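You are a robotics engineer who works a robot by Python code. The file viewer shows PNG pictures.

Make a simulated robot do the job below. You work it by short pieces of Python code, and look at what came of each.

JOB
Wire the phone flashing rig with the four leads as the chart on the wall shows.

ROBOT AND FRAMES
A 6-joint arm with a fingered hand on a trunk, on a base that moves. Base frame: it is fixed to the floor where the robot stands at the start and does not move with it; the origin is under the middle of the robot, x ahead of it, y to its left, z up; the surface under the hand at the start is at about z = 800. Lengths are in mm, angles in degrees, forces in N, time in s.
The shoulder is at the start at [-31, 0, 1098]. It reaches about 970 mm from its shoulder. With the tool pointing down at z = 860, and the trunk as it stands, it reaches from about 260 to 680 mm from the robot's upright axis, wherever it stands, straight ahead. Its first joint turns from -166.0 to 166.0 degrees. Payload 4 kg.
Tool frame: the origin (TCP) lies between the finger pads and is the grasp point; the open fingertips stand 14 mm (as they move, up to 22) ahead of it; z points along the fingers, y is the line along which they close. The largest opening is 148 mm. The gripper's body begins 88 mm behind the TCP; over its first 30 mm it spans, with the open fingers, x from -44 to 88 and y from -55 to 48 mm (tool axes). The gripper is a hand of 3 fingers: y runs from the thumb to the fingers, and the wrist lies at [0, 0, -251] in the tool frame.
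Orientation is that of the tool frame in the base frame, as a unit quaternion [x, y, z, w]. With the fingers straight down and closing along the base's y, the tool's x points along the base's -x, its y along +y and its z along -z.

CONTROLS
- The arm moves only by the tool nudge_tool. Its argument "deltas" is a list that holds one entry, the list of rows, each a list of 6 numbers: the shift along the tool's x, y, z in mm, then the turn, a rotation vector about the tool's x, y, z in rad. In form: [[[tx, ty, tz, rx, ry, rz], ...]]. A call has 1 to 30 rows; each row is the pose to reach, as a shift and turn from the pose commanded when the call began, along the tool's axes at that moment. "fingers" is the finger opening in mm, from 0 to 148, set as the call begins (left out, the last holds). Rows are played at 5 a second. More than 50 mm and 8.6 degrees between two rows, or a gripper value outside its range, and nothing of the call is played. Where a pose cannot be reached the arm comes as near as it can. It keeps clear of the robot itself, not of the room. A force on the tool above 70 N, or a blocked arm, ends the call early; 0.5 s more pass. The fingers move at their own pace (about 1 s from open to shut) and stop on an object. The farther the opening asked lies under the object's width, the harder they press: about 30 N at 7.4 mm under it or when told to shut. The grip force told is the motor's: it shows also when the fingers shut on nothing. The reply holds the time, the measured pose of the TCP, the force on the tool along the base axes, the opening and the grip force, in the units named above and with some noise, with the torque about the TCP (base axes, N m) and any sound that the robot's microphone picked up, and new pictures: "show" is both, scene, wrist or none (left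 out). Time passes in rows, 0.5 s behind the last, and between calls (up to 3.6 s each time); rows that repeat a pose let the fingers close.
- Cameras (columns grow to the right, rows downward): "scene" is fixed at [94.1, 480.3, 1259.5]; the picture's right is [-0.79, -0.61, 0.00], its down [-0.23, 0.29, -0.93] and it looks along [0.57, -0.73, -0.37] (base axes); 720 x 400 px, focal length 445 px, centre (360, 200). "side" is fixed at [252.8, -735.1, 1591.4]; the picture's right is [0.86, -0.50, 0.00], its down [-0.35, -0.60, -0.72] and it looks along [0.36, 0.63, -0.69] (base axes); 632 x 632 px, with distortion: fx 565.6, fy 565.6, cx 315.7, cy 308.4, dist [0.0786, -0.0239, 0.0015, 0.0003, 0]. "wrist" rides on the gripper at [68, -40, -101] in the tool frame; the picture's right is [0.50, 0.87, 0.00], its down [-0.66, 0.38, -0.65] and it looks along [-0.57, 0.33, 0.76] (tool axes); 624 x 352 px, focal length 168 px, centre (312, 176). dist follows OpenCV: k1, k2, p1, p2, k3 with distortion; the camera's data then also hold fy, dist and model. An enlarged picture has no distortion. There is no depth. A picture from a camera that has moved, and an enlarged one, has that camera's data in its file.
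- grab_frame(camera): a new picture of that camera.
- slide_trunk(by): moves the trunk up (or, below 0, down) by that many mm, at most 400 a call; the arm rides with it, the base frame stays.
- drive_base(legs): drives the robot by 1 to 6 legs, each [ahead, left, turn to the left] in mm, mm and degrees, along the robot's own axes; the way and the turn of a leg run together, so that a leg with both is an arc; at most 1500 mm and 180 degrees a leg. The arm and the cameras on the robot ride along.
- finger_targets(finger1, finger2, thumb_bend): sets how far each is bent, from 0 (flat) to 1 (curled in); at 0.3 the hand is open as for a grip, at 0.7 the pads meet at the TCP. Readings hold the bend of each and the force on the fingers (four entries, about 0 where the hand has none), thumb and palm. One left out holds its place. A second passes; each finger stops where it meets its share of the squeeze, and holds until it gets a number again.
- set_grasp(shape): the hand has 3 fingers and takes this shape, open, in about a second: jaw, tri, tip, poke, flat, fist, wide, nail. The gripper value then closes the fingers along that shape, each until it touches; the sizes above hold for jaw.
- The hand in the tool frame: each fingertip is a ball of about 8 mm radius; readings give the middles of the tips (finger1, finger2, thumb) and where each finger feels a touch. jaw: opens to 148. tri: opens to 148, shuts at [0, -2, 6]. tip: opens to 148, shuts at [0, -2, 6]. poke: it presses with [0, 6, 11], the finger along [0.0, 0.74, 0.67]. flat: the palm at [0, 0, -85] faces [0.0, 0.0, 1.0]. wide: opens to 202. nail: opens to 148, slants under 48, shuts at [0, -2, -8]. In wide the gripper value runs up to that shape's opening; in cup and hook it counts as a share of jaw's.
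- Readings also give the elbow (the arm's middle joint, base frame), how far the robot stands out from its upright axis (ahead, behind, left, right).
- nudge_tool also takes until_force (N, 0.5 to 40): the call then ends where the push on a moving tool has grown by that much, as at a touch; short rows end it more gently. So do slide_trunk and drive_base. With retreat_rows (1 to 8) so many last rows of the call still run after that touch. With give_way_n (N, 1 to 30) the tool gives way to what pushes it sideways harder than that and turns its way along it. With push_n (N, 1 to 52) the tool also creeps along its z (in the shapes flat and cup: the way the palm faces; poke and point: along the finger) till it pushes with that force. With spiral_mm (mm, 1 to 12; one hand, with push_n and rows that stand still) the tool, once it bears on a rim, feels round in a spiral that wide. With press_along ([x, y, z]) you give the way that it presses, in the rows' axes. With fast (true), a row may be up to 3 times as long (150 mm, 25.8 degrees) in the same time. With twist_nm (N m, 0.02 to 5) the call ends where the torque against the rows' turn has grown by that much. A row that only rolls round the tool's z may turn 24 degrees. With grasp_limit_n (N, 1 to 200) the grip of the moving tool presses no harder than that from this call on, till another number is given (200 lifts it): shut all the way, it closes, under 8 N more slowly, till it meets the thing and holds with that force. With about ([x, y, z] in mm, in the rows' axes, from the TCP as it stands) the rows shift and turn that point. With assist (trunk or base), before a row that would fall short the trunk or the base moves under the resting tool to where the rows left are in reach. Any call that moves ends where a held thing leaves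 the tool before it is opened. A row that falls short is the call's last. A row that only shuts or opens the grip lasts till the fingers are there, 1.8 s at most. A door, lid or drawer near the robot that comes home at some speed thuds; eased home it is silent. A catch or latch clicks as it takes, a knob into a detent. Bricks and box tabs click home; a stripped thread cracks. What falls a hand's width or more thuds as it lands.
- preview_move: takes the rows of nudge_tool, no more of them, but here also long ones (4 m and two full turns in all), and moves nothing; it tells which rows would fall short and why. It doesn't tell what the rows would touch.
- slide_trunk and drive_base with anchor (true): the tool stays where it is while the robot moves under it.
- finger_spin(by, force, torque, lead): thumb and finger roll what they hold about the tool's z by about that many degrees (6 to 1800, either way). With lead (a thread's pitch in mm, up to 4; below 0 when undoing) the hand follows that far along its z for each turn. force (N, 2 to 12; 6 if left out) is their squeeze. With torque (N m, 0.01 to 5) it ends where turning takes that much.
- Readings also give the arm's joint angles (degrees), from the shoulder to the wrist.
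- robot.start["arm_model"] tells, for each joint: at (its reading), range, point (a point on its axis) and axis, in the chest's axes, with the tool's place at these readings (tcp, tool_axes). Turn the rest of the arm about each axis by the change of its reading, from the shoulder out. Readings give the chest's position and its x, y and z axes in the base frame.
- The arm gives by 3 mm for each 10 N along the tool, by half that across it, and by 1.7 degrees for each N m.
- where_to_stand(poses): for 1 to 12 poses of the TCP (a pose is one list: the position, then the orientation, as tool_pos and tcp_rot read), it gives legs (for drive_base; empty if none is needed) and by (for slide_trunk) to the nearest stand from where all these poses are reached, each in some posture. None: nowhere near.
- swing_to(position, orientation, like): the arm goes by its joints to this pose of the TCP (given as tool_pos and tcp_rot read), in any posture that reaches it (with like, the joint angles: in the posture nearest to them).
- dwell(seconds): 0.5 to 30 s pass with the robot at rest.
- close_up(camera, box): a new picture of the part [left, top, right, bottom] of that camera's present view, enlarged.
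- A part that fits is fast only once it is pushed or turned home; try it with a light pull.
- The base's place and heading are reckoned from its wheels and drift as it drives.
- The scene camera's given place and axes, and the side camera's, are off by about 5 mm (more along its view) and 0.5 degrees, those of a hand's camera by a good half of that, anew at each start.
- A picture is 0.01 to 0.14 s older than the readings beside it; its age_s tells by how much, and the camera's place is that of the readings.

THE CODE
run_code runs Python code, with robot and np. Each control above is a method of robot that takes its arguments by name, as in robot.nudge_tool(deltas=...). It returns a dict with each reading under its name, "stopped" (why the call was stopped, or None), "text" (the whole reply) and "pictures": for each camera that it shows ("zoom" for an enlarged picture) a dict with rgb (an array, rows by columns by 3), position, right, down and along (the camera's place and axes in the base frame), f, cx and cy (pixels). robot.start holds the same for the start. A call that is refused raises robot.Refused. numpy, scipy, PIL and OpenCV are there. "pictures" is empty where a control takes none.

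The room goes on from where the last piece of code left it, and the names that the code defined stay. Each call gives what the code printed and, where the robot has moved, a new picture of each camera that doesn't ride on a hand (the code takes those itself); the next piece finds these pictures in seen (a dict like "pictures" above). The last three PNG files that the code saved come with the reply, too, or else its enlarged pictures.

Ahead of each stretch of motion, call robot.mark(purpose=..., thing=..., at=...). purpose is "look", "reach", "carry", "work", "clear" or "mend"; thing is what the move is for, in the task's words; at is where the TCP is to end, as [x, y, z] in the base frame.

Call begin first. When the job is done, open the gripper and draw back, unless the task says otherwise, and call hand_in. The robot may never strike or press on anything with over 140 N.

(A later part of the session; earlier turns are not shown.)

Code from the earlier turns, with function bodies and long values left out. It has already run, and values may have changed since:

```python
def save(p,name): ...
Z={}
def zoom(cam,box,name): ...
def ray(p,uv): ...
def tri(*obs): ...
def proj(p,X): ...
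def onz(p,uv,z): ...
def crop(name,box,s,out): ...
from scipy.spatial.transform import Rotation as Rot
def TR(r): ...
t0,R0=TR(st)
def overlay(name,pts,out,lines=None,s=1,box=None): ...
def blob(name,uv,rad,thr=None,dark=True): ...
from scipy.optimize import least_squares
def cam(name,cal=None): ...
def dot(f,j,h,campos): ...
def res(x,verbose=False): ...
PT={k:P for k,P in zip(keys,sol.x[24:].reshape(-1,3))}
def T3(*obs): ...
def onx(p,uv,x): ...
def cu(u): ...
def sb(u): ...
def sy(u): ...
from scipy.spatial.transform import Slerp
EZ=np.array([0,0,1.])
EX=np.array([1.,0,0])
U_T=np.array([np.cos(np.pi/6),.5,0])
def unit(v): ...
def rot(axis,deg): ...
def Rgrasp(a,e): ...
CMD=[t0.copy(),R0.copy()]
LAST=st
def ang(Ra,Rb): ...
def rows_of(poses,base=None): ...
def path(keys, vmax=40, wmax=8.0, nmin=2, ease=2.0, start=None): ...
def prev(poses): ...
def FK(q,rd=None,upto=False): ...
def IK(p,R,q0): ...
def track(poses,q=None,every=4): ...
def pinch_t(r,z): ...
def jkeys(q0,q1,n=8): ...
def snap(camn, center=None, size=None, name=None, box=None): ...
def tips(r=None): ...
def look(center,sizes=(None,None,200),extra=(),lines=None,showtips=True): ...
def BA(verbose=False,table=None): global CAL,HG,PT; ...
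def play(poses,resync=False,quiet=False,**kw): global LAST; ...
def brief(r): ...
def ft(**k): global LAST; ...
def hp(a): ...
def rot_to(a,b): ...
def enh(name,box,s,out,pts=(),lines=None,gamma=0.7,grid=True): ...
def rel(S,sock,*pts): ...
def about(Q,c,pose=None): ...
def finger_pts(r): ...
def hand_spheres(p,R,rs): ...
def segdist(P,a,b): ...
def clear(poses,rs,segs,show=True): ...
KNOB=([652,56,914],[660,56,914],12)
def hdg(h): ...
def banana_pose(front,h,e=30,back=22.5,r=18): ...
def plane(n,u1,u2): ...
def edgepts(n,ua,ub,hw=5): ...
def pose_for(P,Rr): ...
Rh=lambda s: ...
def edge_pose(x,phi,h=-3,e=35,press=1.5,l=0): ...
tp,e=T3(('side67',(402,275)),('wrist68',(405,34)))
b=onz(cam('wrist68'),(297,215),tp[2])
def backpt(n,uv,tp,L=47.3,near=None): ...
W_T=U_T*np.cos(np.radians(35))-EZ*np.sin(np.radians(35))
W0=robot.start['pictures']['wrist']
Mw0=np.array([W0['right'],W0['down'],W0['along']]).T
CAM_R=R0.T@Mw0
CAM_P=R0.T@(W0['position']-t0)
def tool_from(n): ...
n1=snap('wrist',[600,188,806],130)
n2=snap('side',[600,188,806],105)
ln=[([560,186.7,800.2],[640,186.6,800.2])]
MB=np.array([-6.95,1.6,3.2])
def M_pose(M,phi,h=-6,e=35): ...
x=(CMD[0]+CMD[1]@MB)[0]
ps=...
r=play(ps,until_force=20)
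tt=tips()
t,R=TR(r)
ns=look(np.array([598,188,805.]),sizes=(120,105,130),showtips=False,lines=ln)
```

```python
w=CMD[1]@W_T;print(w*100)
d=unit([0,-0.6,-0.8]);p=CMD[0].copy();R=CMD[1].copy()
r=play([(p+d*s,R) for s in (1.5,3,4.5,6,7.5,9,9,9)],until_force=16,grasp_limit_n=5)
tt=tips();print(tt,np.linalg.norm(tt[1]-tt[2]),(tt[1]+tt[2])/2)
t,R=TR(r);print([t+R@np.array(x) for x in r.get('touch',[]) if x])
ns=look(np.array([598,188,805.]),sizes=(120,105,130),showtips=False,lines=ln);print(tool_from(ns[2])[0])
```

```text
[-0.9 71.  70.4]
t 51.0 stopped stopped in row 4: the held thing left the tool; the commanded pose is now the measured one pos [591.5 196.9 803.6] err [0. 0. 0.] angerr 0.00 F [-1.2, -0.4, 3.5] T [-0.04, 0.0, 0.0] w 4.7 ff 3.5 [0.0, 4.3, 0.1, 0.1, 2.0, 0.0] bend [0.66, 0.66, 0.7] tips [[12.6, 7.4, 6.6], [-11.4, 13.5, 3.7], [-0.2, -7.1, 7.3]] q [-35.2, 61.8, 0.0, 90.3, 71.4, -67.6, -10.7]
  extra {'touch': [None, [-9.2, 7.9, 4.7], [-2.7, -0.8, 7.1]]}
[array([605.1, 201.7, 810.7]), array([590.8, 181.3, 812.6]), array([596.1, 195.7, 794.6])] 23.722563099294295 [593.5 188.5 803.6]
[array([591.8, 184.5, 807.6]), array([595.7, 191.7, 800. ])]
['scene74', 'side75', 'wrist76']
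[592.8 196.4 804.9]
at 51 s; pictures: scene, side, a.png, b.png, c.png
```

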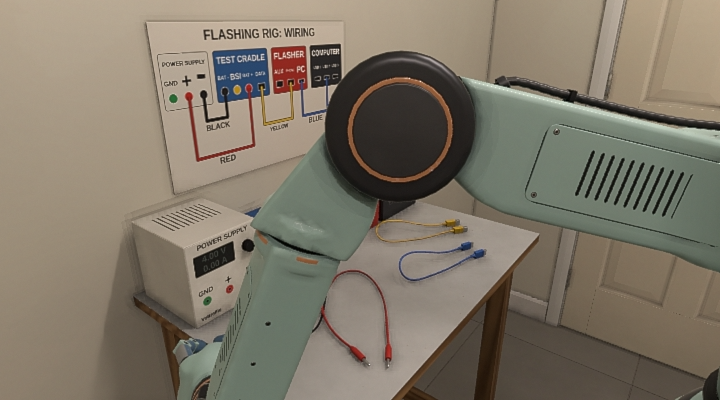

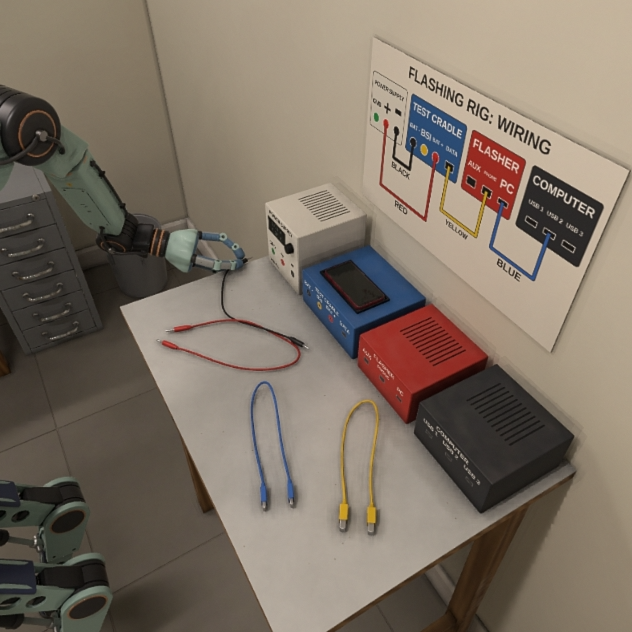

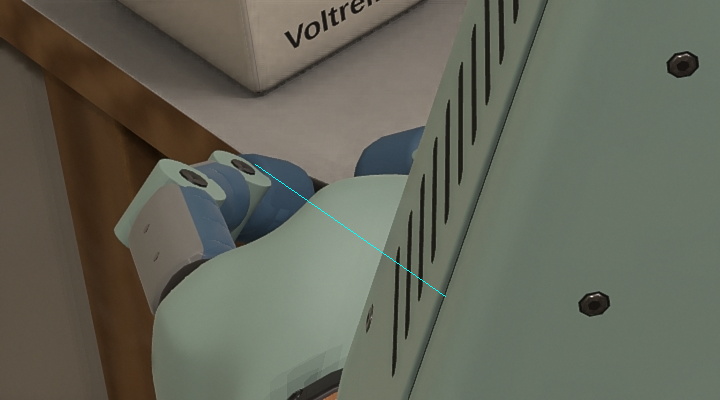

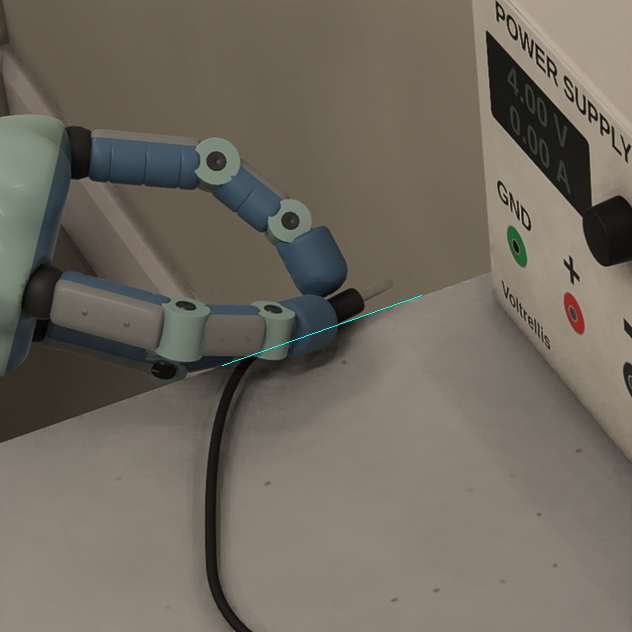

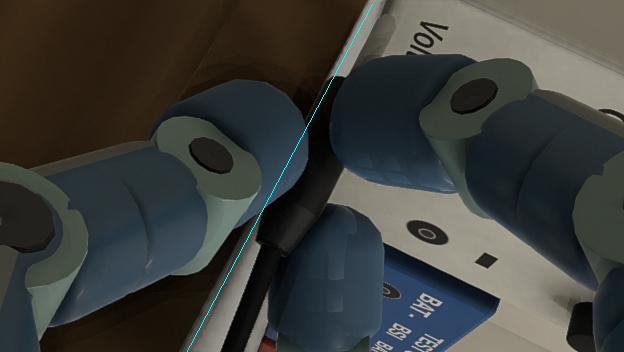

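```python
p=CMD[0].copy();R=CMD[1].copy()
off=[(1.2,-1.0),(1.2,-2.2),(-0.5,-3.0),(-2.3,-3.8),(-4.1,-4.6),(-5.8,-5.4),(-7,-6.2),(-7,-6.2)]
r=play([(p+[0,a,b],R) for a,b in off],until_force=16)
tt=tips();print(tt,np.linalg.norm(tt[1]-tt[2]),(tt[1]+tt[2])/2)
t,R=TR(r);print([t+R@np.array(x) for x in r.get('touch',[]) if x])
ns=look(np.array([598,188,805.]),sizes=(120,105,130),showtips=False,lines=ln);print(tool_from(ns[2])[0])
```

```text
t 52.4 stopped stopped in row 5: the held thing left the tool; the commanded pose is now the measured one pos [593.8 197.7 804.6] err [0. 0. 0.] angerr 0.00 F [-1.3, -0.7, 2.5] T [-0.04, -0.02, 0.02] w 4.6 ff 2.7 [0.0, 3.8, 0.0, 0.0, 1.6, 0.0] bend [0.66, 0.66, 0.7] tips [[12.6, 7.4, 6.6], [-11.7, 14.4, 3.9], [-0.1, -5.8, 7.4]] q [-35.1, 62.1, 0.0, 89.9, 71.0, -67.8, -10.3]
  extra {'touch': [None, [-8.8, 8.4, 4.5], [-2.1, -0.4, 7.5]]}
[array([607.3, 202.5, 811.8]), array([593.3, 181.4, 814.3]), array([598.8, 196.2, 796.8])] 23.555254190944286 [596.1 188.8 805.6]
[array([594.3, 185.6, 809.2]), array([598.8, 192.7, 801.4])]
['scene77', 'side78', 'wrist79']
[593.7 195.8 804. ]
at 52 s; pictures: scene, side, a.png, b.png, c.png
```

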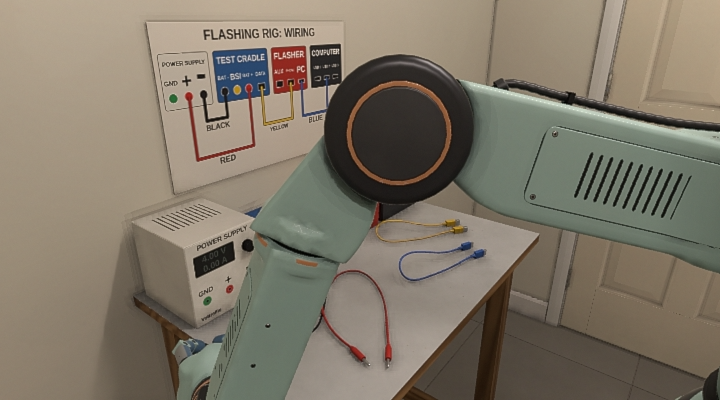

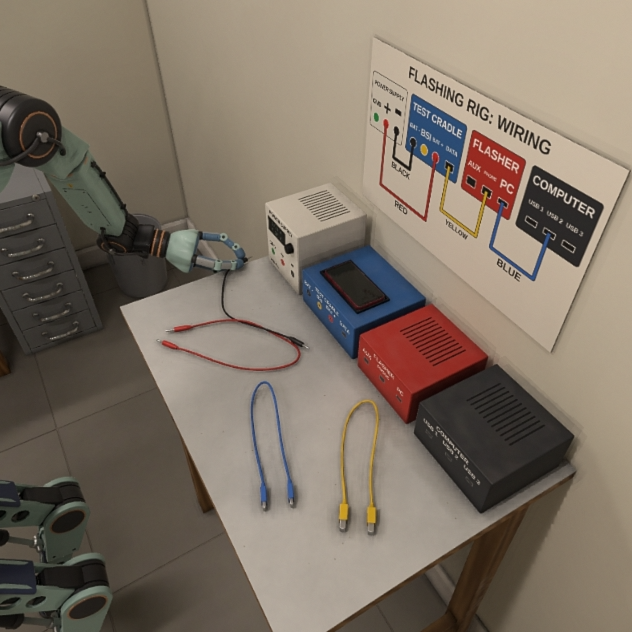

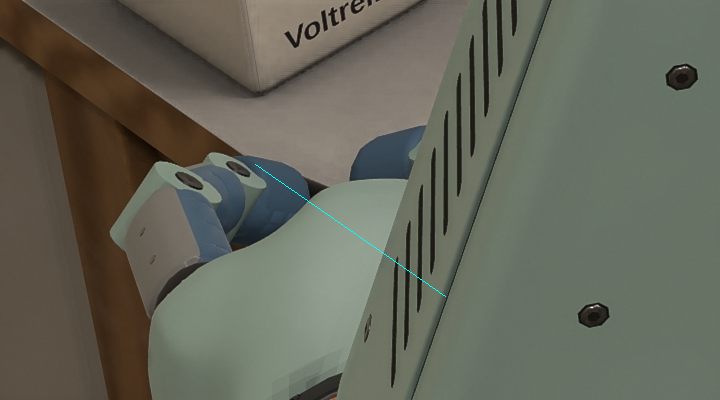

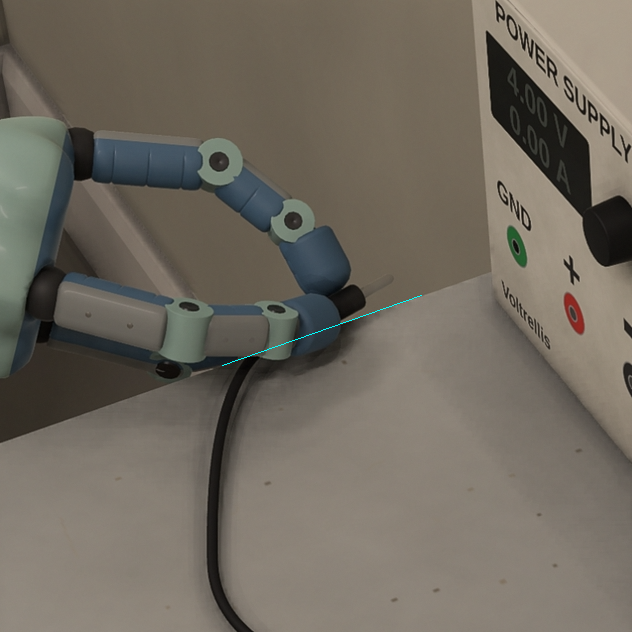

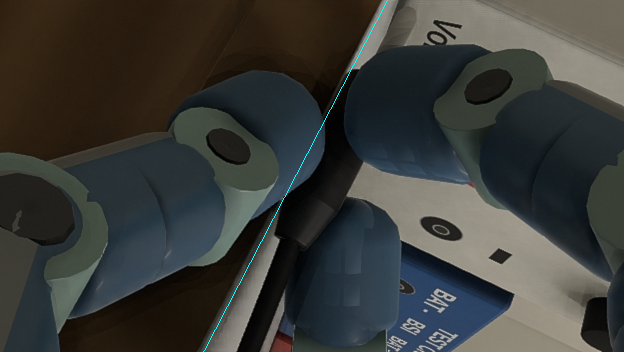

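```python
enh('wrist79',(200,0,460,300),3,'a.png');enh('side78',(240,200,430,380),4,'b.png')
def fit_plug(obs,x0tip,h0,p0=0):
    # obs: (picture, uv, distance behind the tip)
    def f(x):
        a=hdg(x[3])*np.cos(np.radians(x[4]))+EZ*np.sin(np.radians(x[4]))
        return np.concatenate([proj(cam(n),x[:3]-a*d)-uv for n,uv,d in obs])
    s=least_squares(f,np.r_[x0tip,h0,p0]);x=s.x
    a=hdg(x[3])*np.cos(np.radians(x[4]))+EZ*np.sin(np.radians(x[4]))
    print('tip',x[:3],'heading/pitch',x[3:],'res',s.fun);return x[:3],a
tp,a=fit_plug([('side78',(392,277),0),('side78',(360,296),15),('wrist79',(296,236),47.3),('wrist79',(412,12),0)],[630,192,806],5)
t,R=tool_from('wrist79');tt=[t+R@np.array(f) for f in LAST['fingertips']]
for q in tt: s=(tp-q)@a;print(q,'behind tip',round(s,1),'offset from axis',q-(tp-a*s),tp-a*s)
```

```text
tip [633.2 194.6 805.9] heading/pitch [4.1 0.9] res [ 2.4  1.1 -0.9 -3.1 -0.8  0.8 -0.2 -0.4]
[607.2 200.6 811.2] behind tip 25.4 offset from axis [-0.7  7.9  5.8] [607.8 192.7 805.5]
[593.1 179.5 813.8] behind tip 40.9 offset from axis [  0.7 -12.1   8.5] [592.4 191.6 805.2]
[598.8 194.2 796.2] behind tip 34.5 offset from axis [-0.   2.2 -9.1] [598.8 192.1 805.3]
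at 52 s; pictures: a.png, b.png
```

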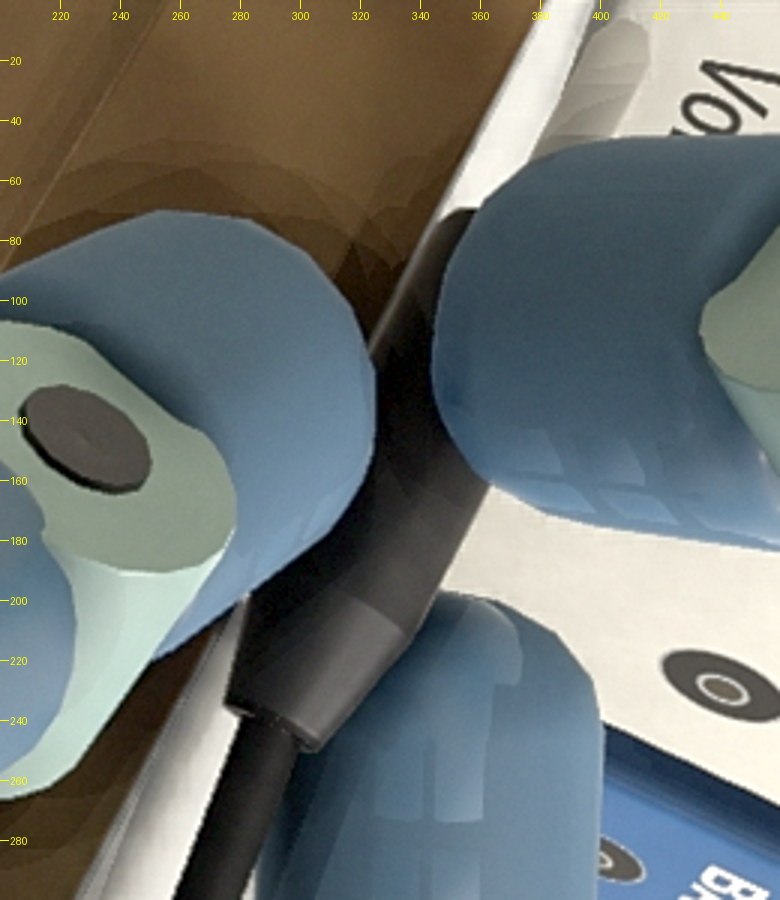

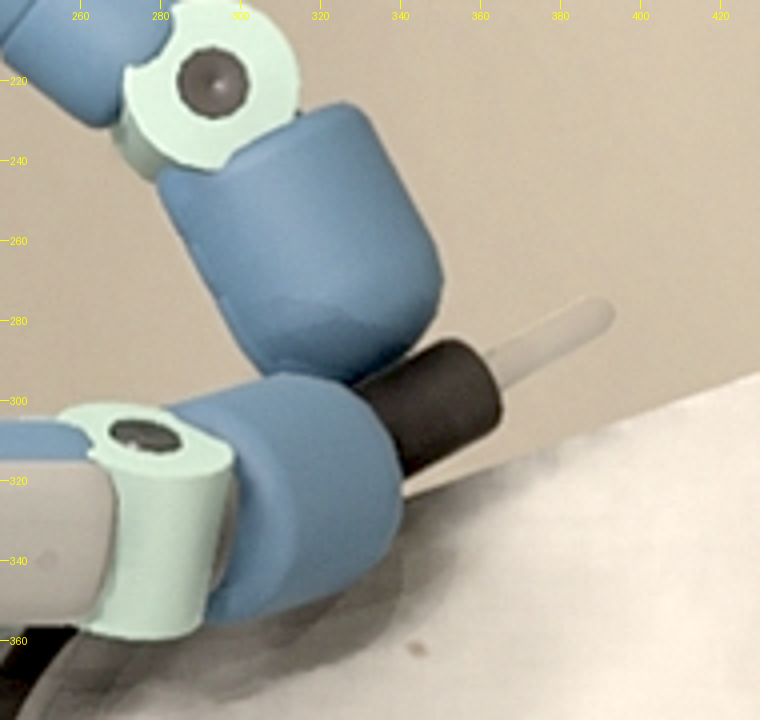

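```python
tP,RP=tool_from('wrist79')
r=ft(finger2=0.63,thumb_bend=0.69)
t,R=TR(r);print(t,CMD[0],tP)
ns=look(np.array([602,188,805.]),sizes=(120,105,130),showtips=False,lines=ln);print(tool_from(ns[2])[0])
```

```text
t 53.7 stopped None pos [591.7 195.7 802.6] err [-2.1 -2.  -2. ] angerr 0.28 F [0.4, -0.3, 1.5] T [0.02, 0.01, 0.02] w 5.8 ff 0.6 [0.4, 0.2, 0.0, 0.0, 0.0, 0.0] bend [0.66, 0.64, 0.7] tips [[12.6, 7.4, 6.6], [-16.0, 16.1, 3.9], [0.2, -7.5, 5.0]] q [-35.1, 62.2, 0.0, 90.0, 71.1, -67.7, -10.3]
  extra {'mean force': [0.1, -0.19, 0.87], 'touch': [[11.3, 8.1, 14.6], [-12.2, 8.6, 3.3], None]}
[array([605.2, 200.5, 809.7]), array([589.2, 175.3, 813. ]), array([594.6, 196.1, 794.1])]
[591.7 195.7 802.6] [593.8 197.7 804.6] [593.7 195.8 804. ]
['scene80', 'side81', 'wrist82']
[592.3 195.3 802.4]
at 54 s; pictures: scene, side, a.png, b.png, c.png
```

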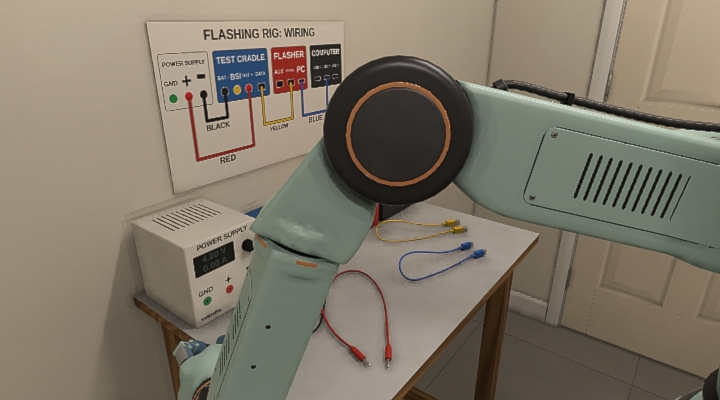

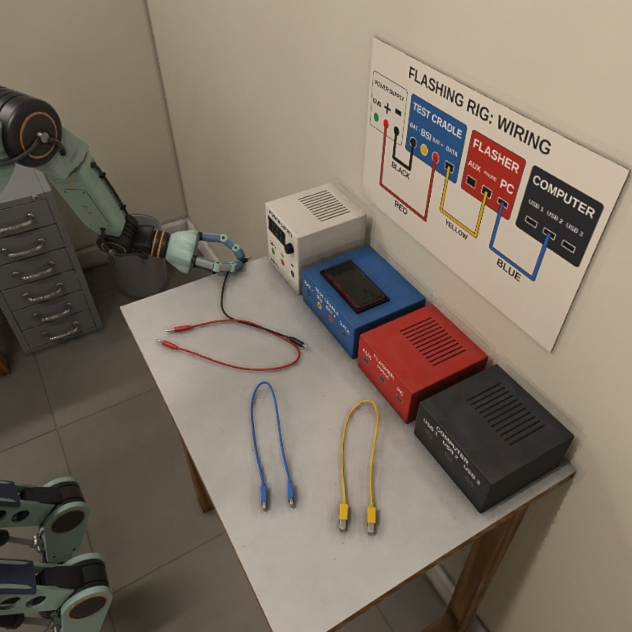

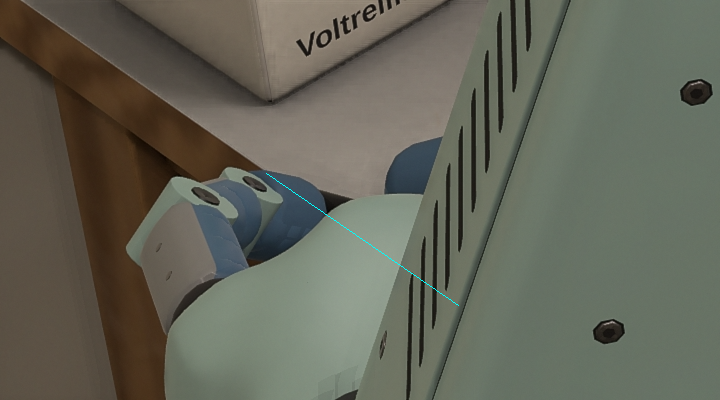

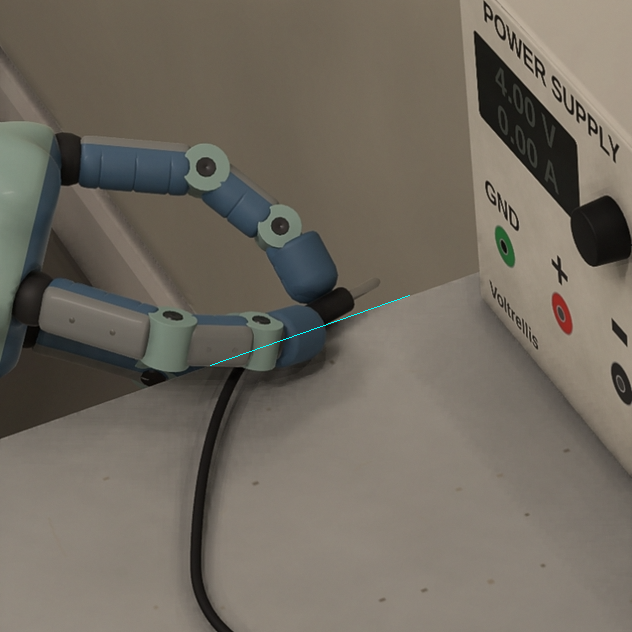

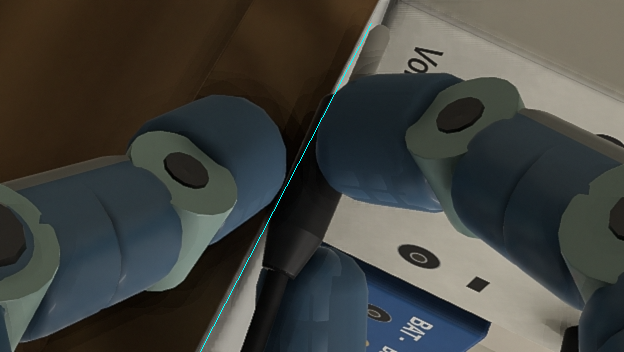

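```python
enh('wrist82',(200,0,460,340),3,'a.png');enh('side81',(240,200,430,380),4,'b.png')
tp,a=fit_plug([('side81',(379,281),0),('side81',(347,300),15),('wrist82',(279,268),47.3),('wrist82',(381,26),0)],[630,192,806],5)
t,R=tool_from('wrist82');tt=[t+R@np.array(f) for f in LAST['fingertips']]
for q in tt: s=(tp-q)@a;print(q,'behind tip',round(s,1),'offset from axis',q-(tp-a*s),tp-a*s)
print([t+R@np.array(x) for x in LAST['touch'] if x])
```

```text
tip [632.7 196.4 802.7] heading/pitch [11.6 -3.3] res [ 0.7  1.6  0.2 -2.3 -0.6  0.8  0.2 -0.5]
[605.9 200.1 809.6] behind tip 25.9 offset from axis [-1.5  8.9  5.4] [607.4 191.2 804.2]
[589.8 174.9 812.9] behind tip 46.9 offset from axis [  2.9 -12.    7.6] [586.9 187.  805.4]
[595.2 195.6 793.9] behind tip 36.3 offset from axis [ -2.    6.6 -10.9] [597.2 189.1 804.8]
[array([611.9, 195. , 807.3]), array([590. , 180.9, 806.9])]
at 54 s; pictures: a.png, b.png
```

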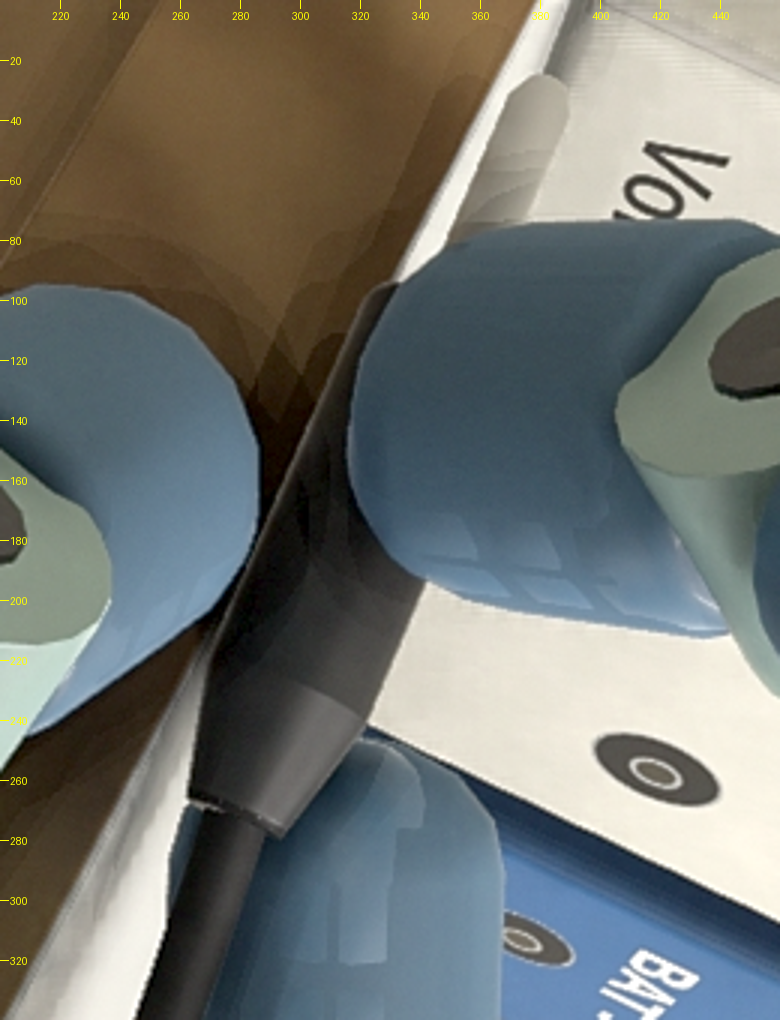

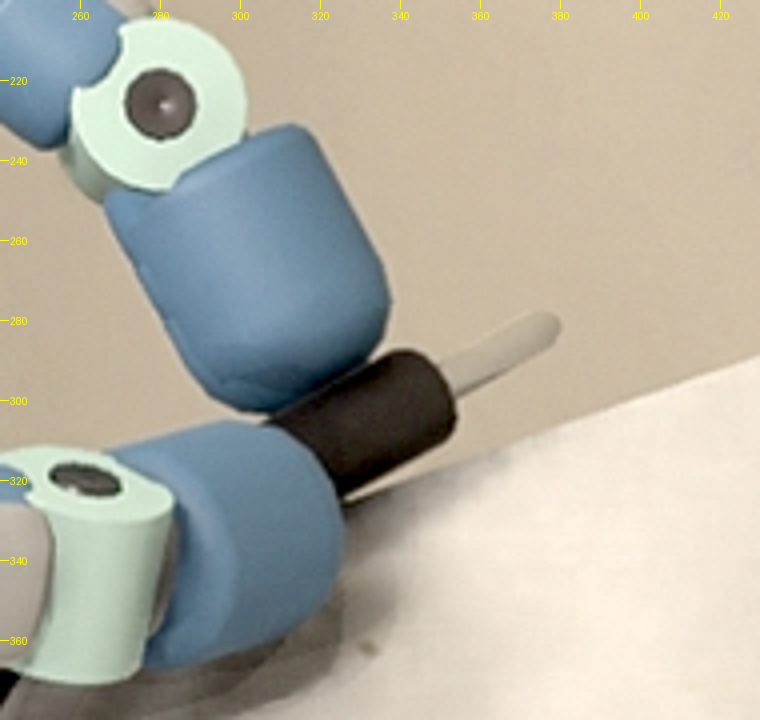

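```python
MB=np.array([-6.3,-3.65,4])
tg=M_pose([599,187.6,800.9],45,2,33);print(tg[0],CMD[0],tool_from('wrist82')[0],ang(tg[1],CMD[1]))
sl=Slerp([0,1],Rot.from_matrix([CMD[1],tg[1]]))
ps=[(CMD[0]+(tg[0]-CMD[0])*s,sl(s).as_matrix()) for s in (0.55,0.9,1)]
r=play(ps,fingers=15)
ns=look(np.array([606,188,805.]),sizes=(120,105,130),showtips=False,lines=ln);t,R=tool_from(ns[2]);print(t,[t+R@np.array(f) for f in LAST['fingertips']],[t+R@np.array(x) for x in LAST.get('touch',[]) if x])
```

```text
[599.6 193.5 806.8] [593.8 197.7 804.6] [592.3 195.3 802.4] 8.583089785898078
t 54.6 stopped None pos [598.5 191.4 804.7] err [-1.1 -2.1 -2.1] angerr 0.55 F [-1.1, 0.6, 4.0] T [-0.02, 0.0, -0.03] w 14.9 ff 0.1 [1.0, 3.2, 0.1, 0.0, 0.7, 0.0] bend [0.66, 0.66, 0.66] tips [[13.4, 7.5, 5.6], [-13.2, 8.7, 6.8], [-0.2, -14.8, 6.4]] q [-32.8, 58.1, 0.0, 94.9, 65.5, -60.8, -12.6]
  extra {'touch': [[9.0, 4.7, 10.3], [-14.4, 3.7, 14.5], [-5.5, -13.9, 10.1]]}
['scene83', 'side84', 'wrist85']
[599.  191.6 805.5] [array([612.1, 198.9, 811.9]), array([601.2, 174.8, 808.7]), array([599.8, 193.6, 789.5])] [array([613.2, 194.2, 806.9]), array([605.6, 172.4, 800.9]), array([600.7, 187.3, 788.1])]
at 55 s; pictures: scene, side, a.png, b.png, c.png
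```

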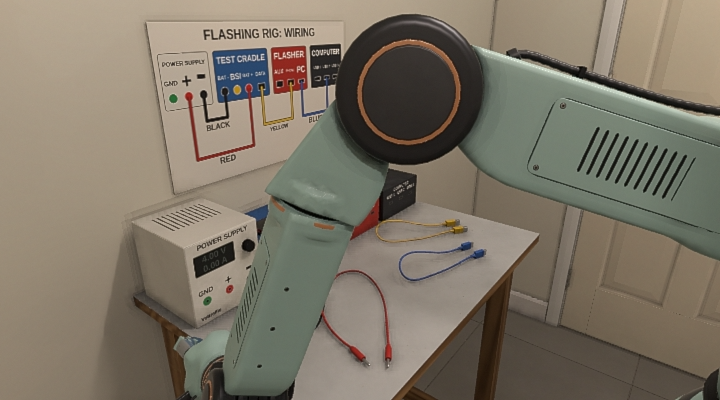

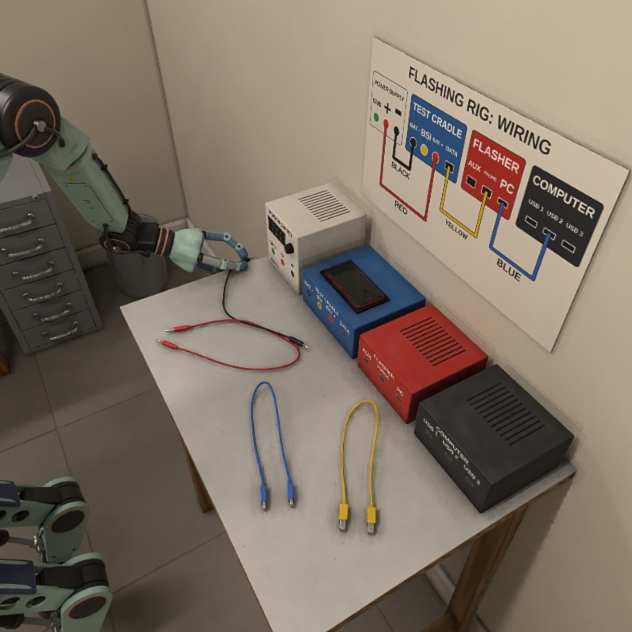

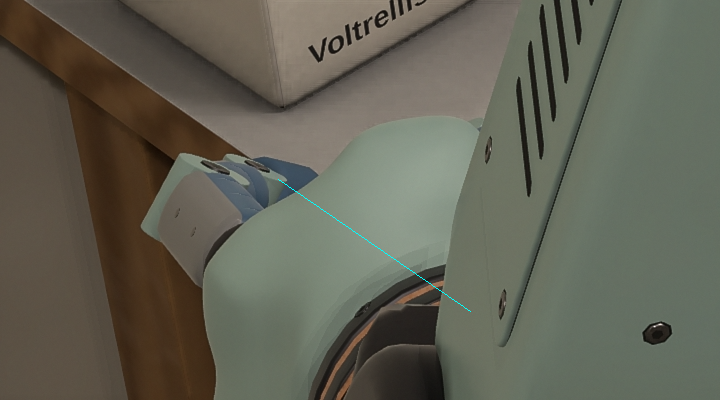

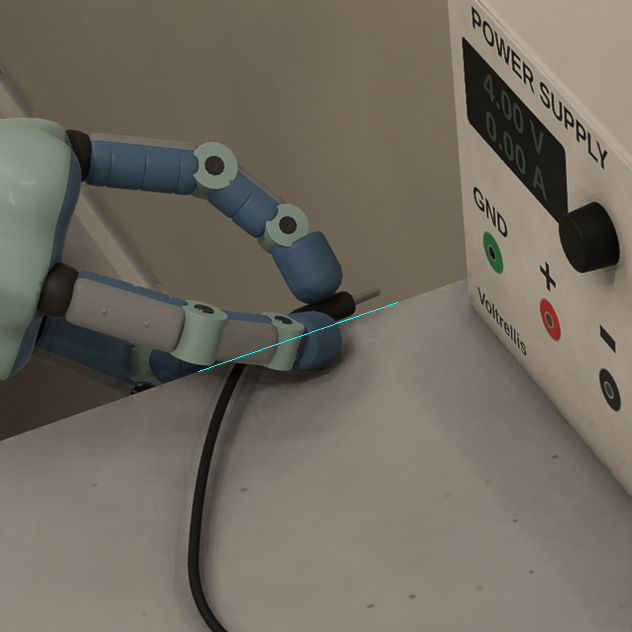

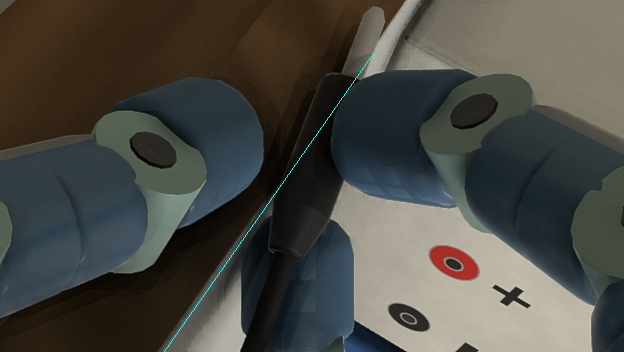

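```python
enh('wrist85',(200,0,460,340),3,'a.png');enh('side84',(240,220,430,400),4,'b.png')
tp,a=fit_plug([('side84',(380,291),0),('side84',(350,302),15),('wrist85',(286,251),47.3),('wrist85',(375,9),0)],[630,192,806],5)
t,R=tool_from('wrist85');tt=[t+R@np.array(f) for f in LAST['fingertips']]
for q in tt: s=(tp-q)@a;print(q,'behind tip',round(s,1),'offset from axis',q-(tp-a*s),tp-a*s)
print('e_rel',np.degrees(np.arccos(a@R[:,2])))
```

```text
tip [638.5 198.4 797.7] heading/pitch [ 13.4 -11.6] res [ 0.7  0.5 -0.7  0.2 -0.   0.2  0.3 -0.2]
[612.1 198.9 811.9] behind tip 27.9 offset from axis [0.2 6.8 8.7] [611.9 192.1 803.3]
[601.2 174.8 808.7] behind tip 43.2 offset from axis [  3.8 -13.8   2.4] [597.4 188.6 806.4]
[599.8 193.6 789.5] behind tip 36.4 offset from axis [ -4.1   3.4 -15.5] [603.9 190.2 805. ]
e_rel 37.70586903988046
at 55 s; pictures: a.png, b.png
```

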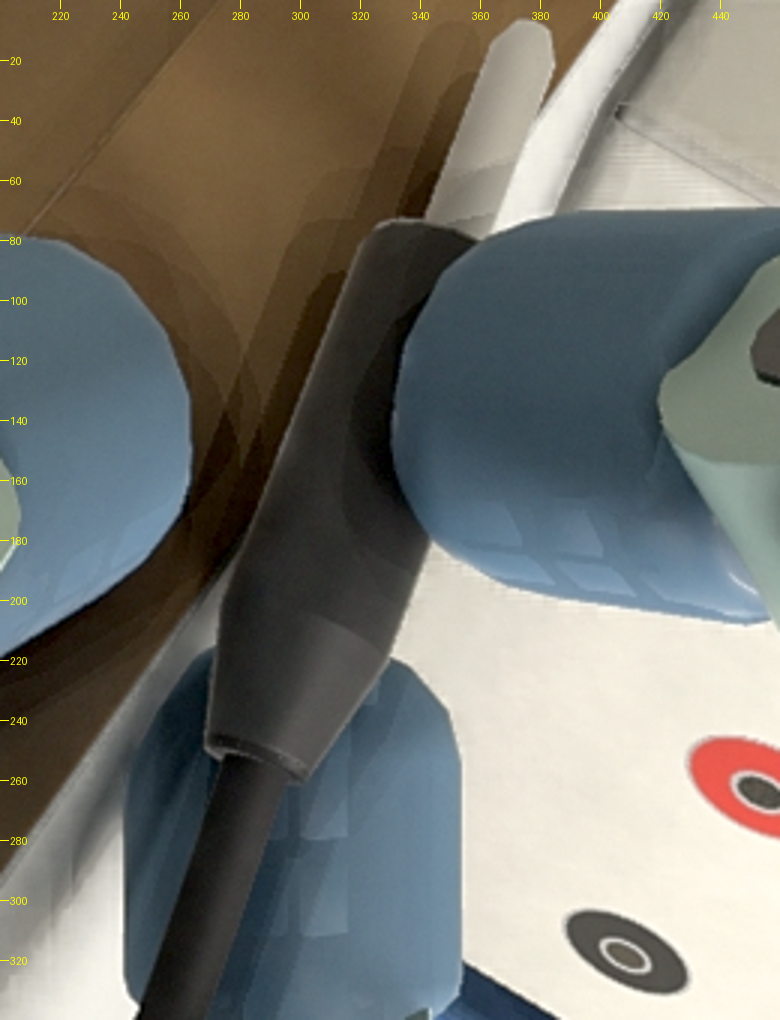

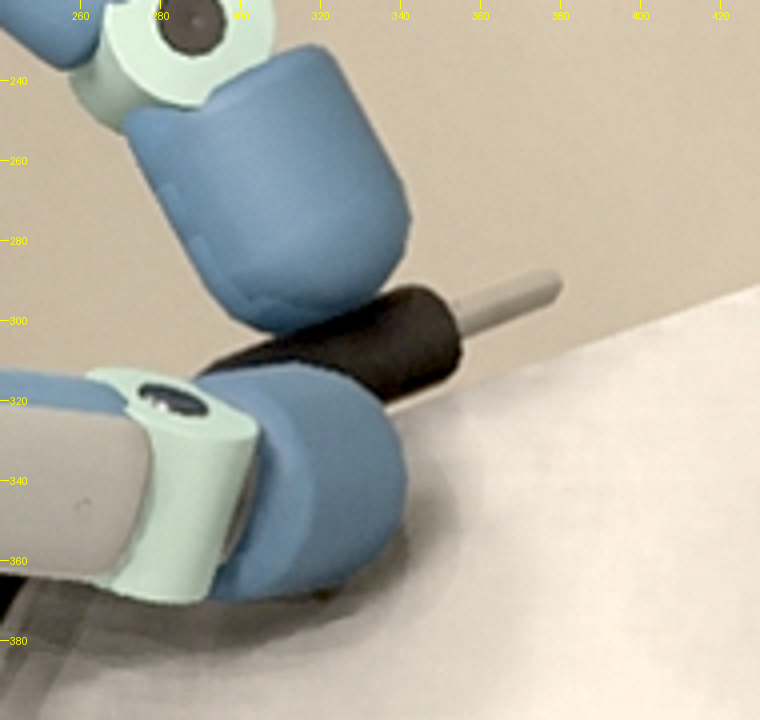

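```python
p=CMD[0].copy();R=CMD[1].copy();wv=unit([0,1,1])
r=play([(p+wv*0.5,R),(p+wv*1,R),(p+wv*2,R),(p+wv*4,R),(p+wv*7,R)],fingers=0,grasp_limit_n=9)
ns=look(np.array([608,192,808.]),sizes=(120,105,130),showtips=False,lines=ln);t,R=tool_from(ns[2]);print(t,[t+R@np.array(f) for f in LAST['fingertips']],[t+R@np.array(x) for x in LAST.get('touch',[]) if x])
```

```text
t 56.1 stopped None pos [598.6 197.6 808.8] err [-1.  -0.8 -2.9] angerr 0.43 F [-0.3, 0.1, -1.0] T [0.02, -0.01, 0.04] w 7.2 ff 6.7 [4.5, 5.2, 0.1, 0.0, 6.0, 0.1] bend [0.67, 0.68, 0.7] tips [[12.0, 6.9, 4.8], [-9.3, 7.2, 5.0], [0.3, -7.2, 6.0]] q [-33.2, 57.6, 0.0, 94.7, 66.2, -60.5, -13.3]
  extra {'touch': [[7.3, 4.1, 8.0], [-5.4, 5.5, 4.9], [0.8, -3.0, 5.7]]}
['scene86', 'side87', 'wrist88']
[599.  196.7 809.7] [array([610.7, 203.3, 815.7]), array([601.1, 184.4, 812.8]), array([602. , 196.9, 800.8])] [array([610.3, 198.8, 811.2]), array([602.3, 188.4, 811.9]), array([603.3, 196.2, 804.8])]
at 56 s; pictures: scene, side, a.png, b.png, c.png
```

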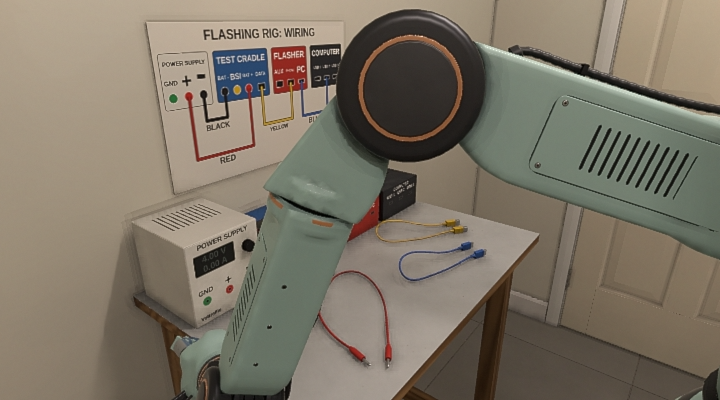

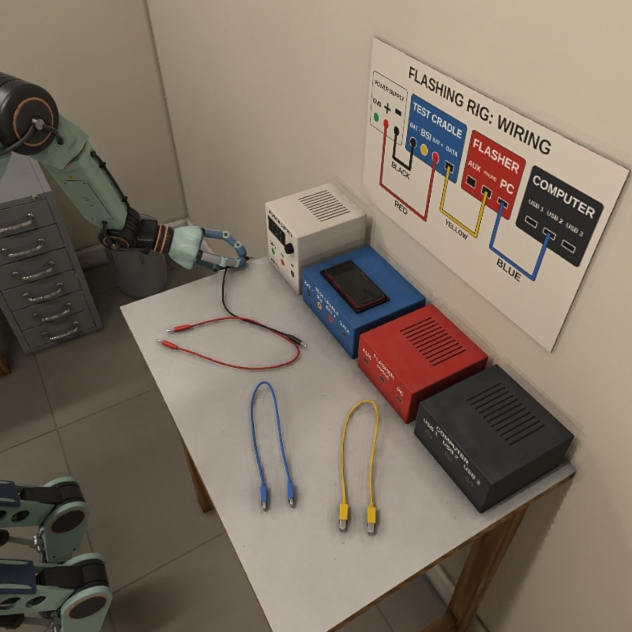

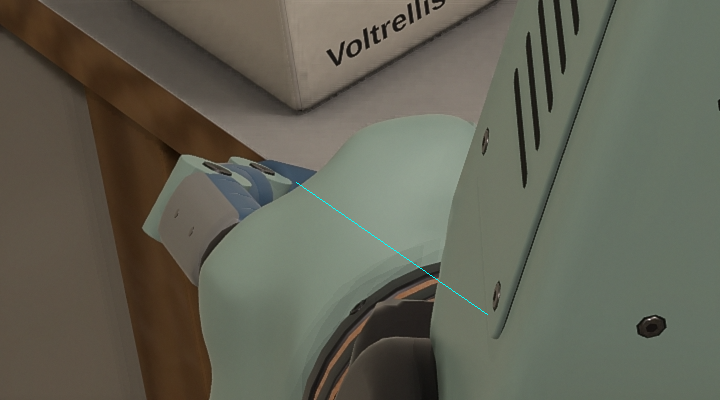

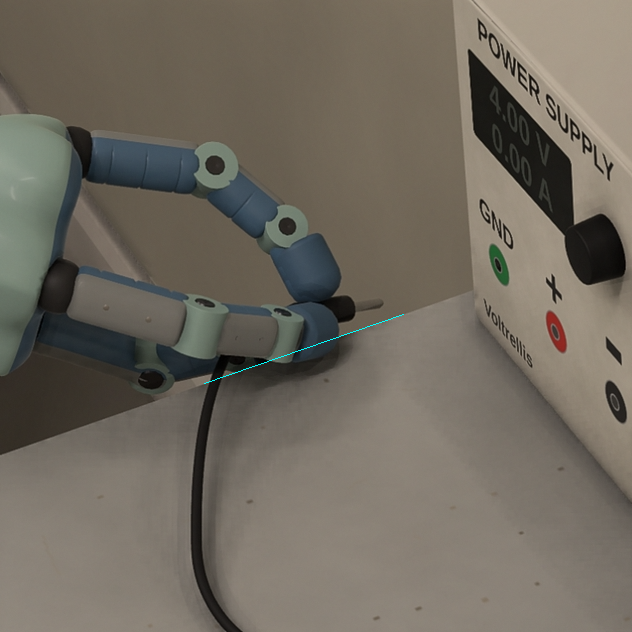

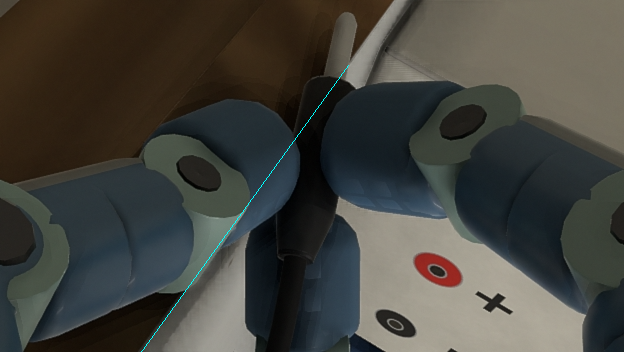

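```python
tp,a=fit_plug([('side87',(383,302),0),('side87',(351,308),15),('wrist88',(293,255),47.3),('wrist88',(346,14),0)],[630,192,806],5)
t,R=tool_from('wrist88');tt=[t+R@np.array(f) for f in LAST['fingertips']]
for q in tt: s=(tp-q)@a;print(q,'behind tip',round(s,1),'offset from axis',q-(tp-a*s),tp-a*s)
tipT=R.T@(tp-t);axT=R.T@a
print('e_rel',np.degrees(np.arccos(a@R[:,2])),tipT,axT*100)
n=snap('wrist',[608,192,808],130)
enh('wrist88',(200,0,460,340),3,'a.png');enh(n,(200,0,460,340),3,'b.png');print(n,Z[n]['cx'],Z['wrist88']['cx'],Z[n]['cy'],Z['wrist88']['cy'])
```

```text
tip [638.1 200.5 796.9] heading/pitch [  9. -19.] res [ 0.3  0.6 -0.2 -0.6 -0.1  0.1  0.1 -0.1]
[610.7 203.3 815.7] behind tip 31.3 offset from axis [1.8 7.4 8.6] [608.8 195.9 807.1]
[601.1 184.4 812.8] behind tip 42.1 offset from axis [ 2.3 -9.8  2.2] [598.8 194.3 810.6]
[602.  196.9 800.8] behind tip 35.5 offset from axis [-2.9  1.7 -7.7] [605.  195.2 808.4]
e_rel 31.09645290353446 [19.5 -1.  36.3] [51.3 -5.9 85.6]
wrist89 288.2 288.2 242.6 242.6
at 56 s; pictures: a.png, b.png
```

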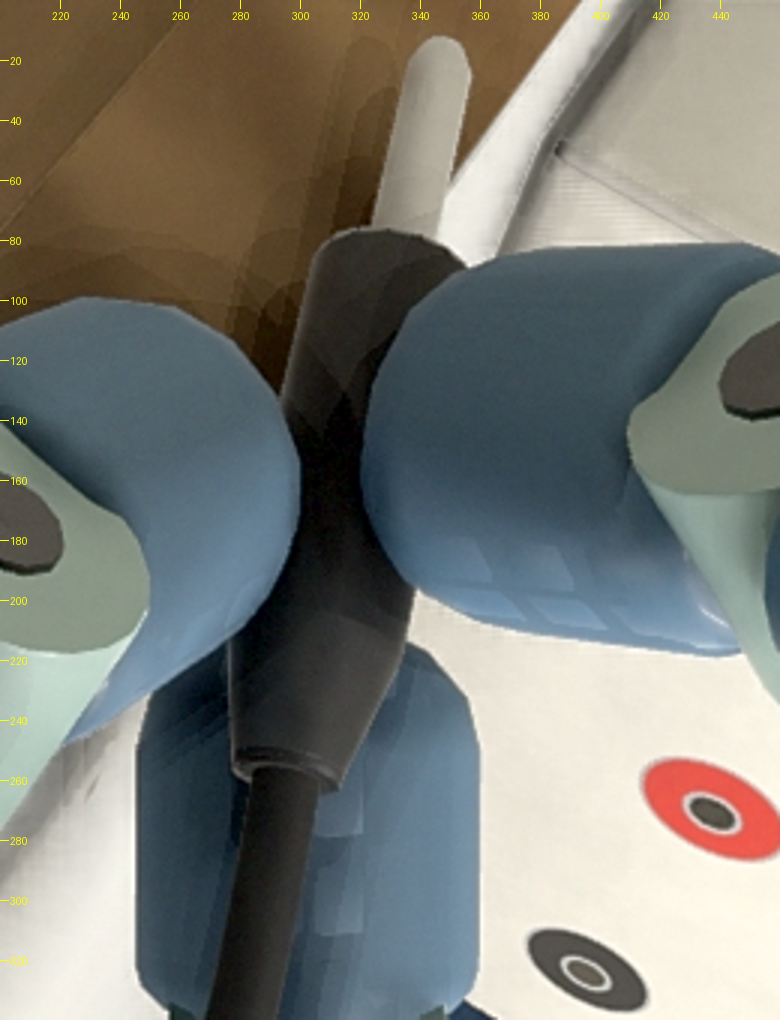

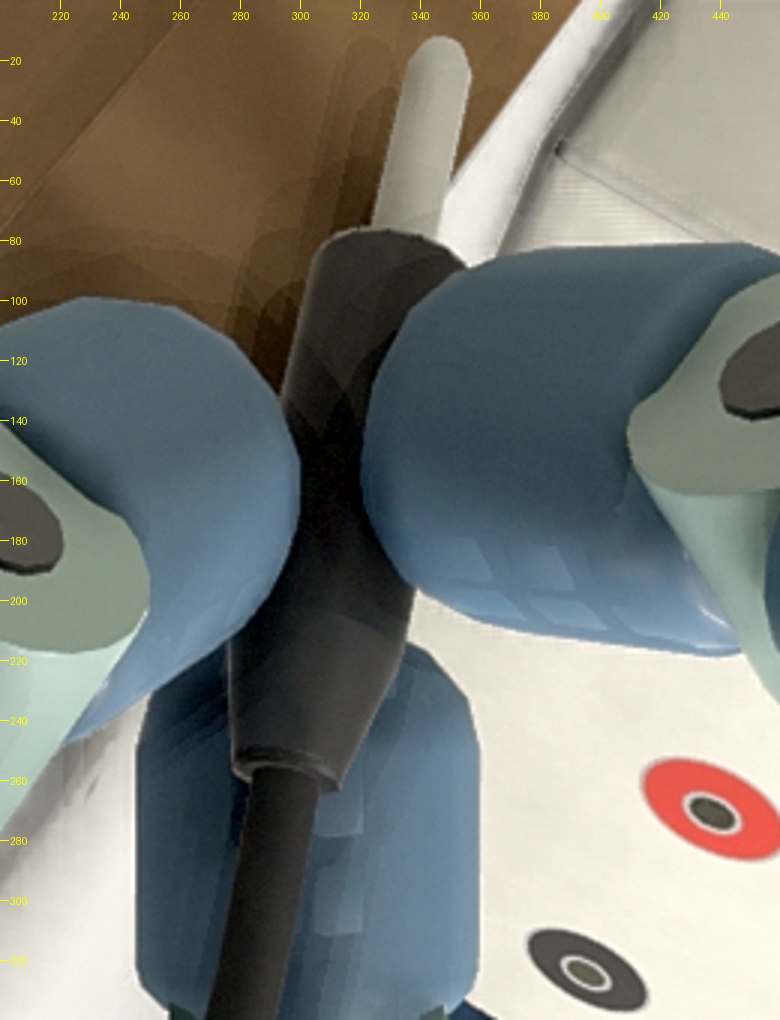

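```python
def R_for(axT,roll=0):
    # plug along +x; the hand's slant lies in the vertical plane, rolled by roll
    a=unit(axT);w=unit(a*a[2]-EZ);w=unit(w-a*(w@a))
    M=np.array([a,np.cross(w,a),w]).T
    return rot(EX,roll)@M.T
RI=R_for(axT,-5);print(RI[:,2]*100,RI@U_T*100)
S=PT['-'].copy();tI=S-EX*12-RI@tipT;print(tI)
sl=Slerp([0,1],Rot.from_matrix([CMD[1],RI]));print(ang(CMD[1],RI))
ps=path([(CMD[0]+[-3,3,18],sl(0.06).as_matrix()),(np.array([594,180,852.]),sl(0.35).as_matrix()),(np.array([598,105,860.]),sl(0.85).as_matrix()),(tI+[-3,2,0.5],RI),(tI,RI)],vmax=25,wmax=8)
print(len(ps));track(ps);c=clear(ps,[11]*3,[KNOB],show=False);print(c.min(0),[round((p+R@tipT)[0]) for p,R in ps])
robot.mark(purpose='carry',thing='black lead, first plug',at=[float(x) for x in tI])
r=play(ps)
ns=look(S+[-20,0,0],sizes=(120,105,130),showtips=False,extra=[S,S-EX*12])
```

```text
[ 85.6  -4.5 -51.5] [ 41.5 -53.3  73.7]
[607.3  59.4 844.7]
74.04471519493552
13
0 [598.7 199.6 817.2] [-33.3  56.4   0.   95.6  65.9 -59.9 -12.3] 0.0
4 [594.  177.5 852.7] [-29.4  46.5   0.  105.3  58.9 -51.3  15.8] 0.0
8 [597.  119.2 859.8] [-19.3  41.1   0.  114.1  35.9 -45.7  57.5] 0.0
12 [607.3  59.4 844.7] [ -9.1  42.6   0.  115.9  15.2 -47.   85.3] 0.0
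[ 38.5  34.8 -17.6] [638, 636, 635, 634, 634, 635, 636, 637, 638, 639, 641, 645, 648]
t 59.3 stopped None pos [604.9  56.4 840.7] err [-2.4 -3.  -4. ] angerr 0.48 F [0.4, 0.1, -0.8] T [0.01, -0.02, -0.01] w 7.3 ff 6.3 [4.3, 4.6, 0.1, 0.0, 5.8, 0.1] bend [0.67, 0.68, 0.7] tips [[11.8, 6.7, 6.3], [-9.3, 7.2, 5.0], [0.3, -7.2, 6.0]] q [-9.0, 42.8, 0.0, 116.2, 15.3, -47.2, 85.5]
  extra {'touch': [[7.3, 3.5, 7.9], [-5.5, 5.1, 3.3], [1.6, -2.5, 7.0]]}
['scene90', 'side91', 'wrist92']
at 59 s; pictures: scene, side, a.png, b.png, c.png
```

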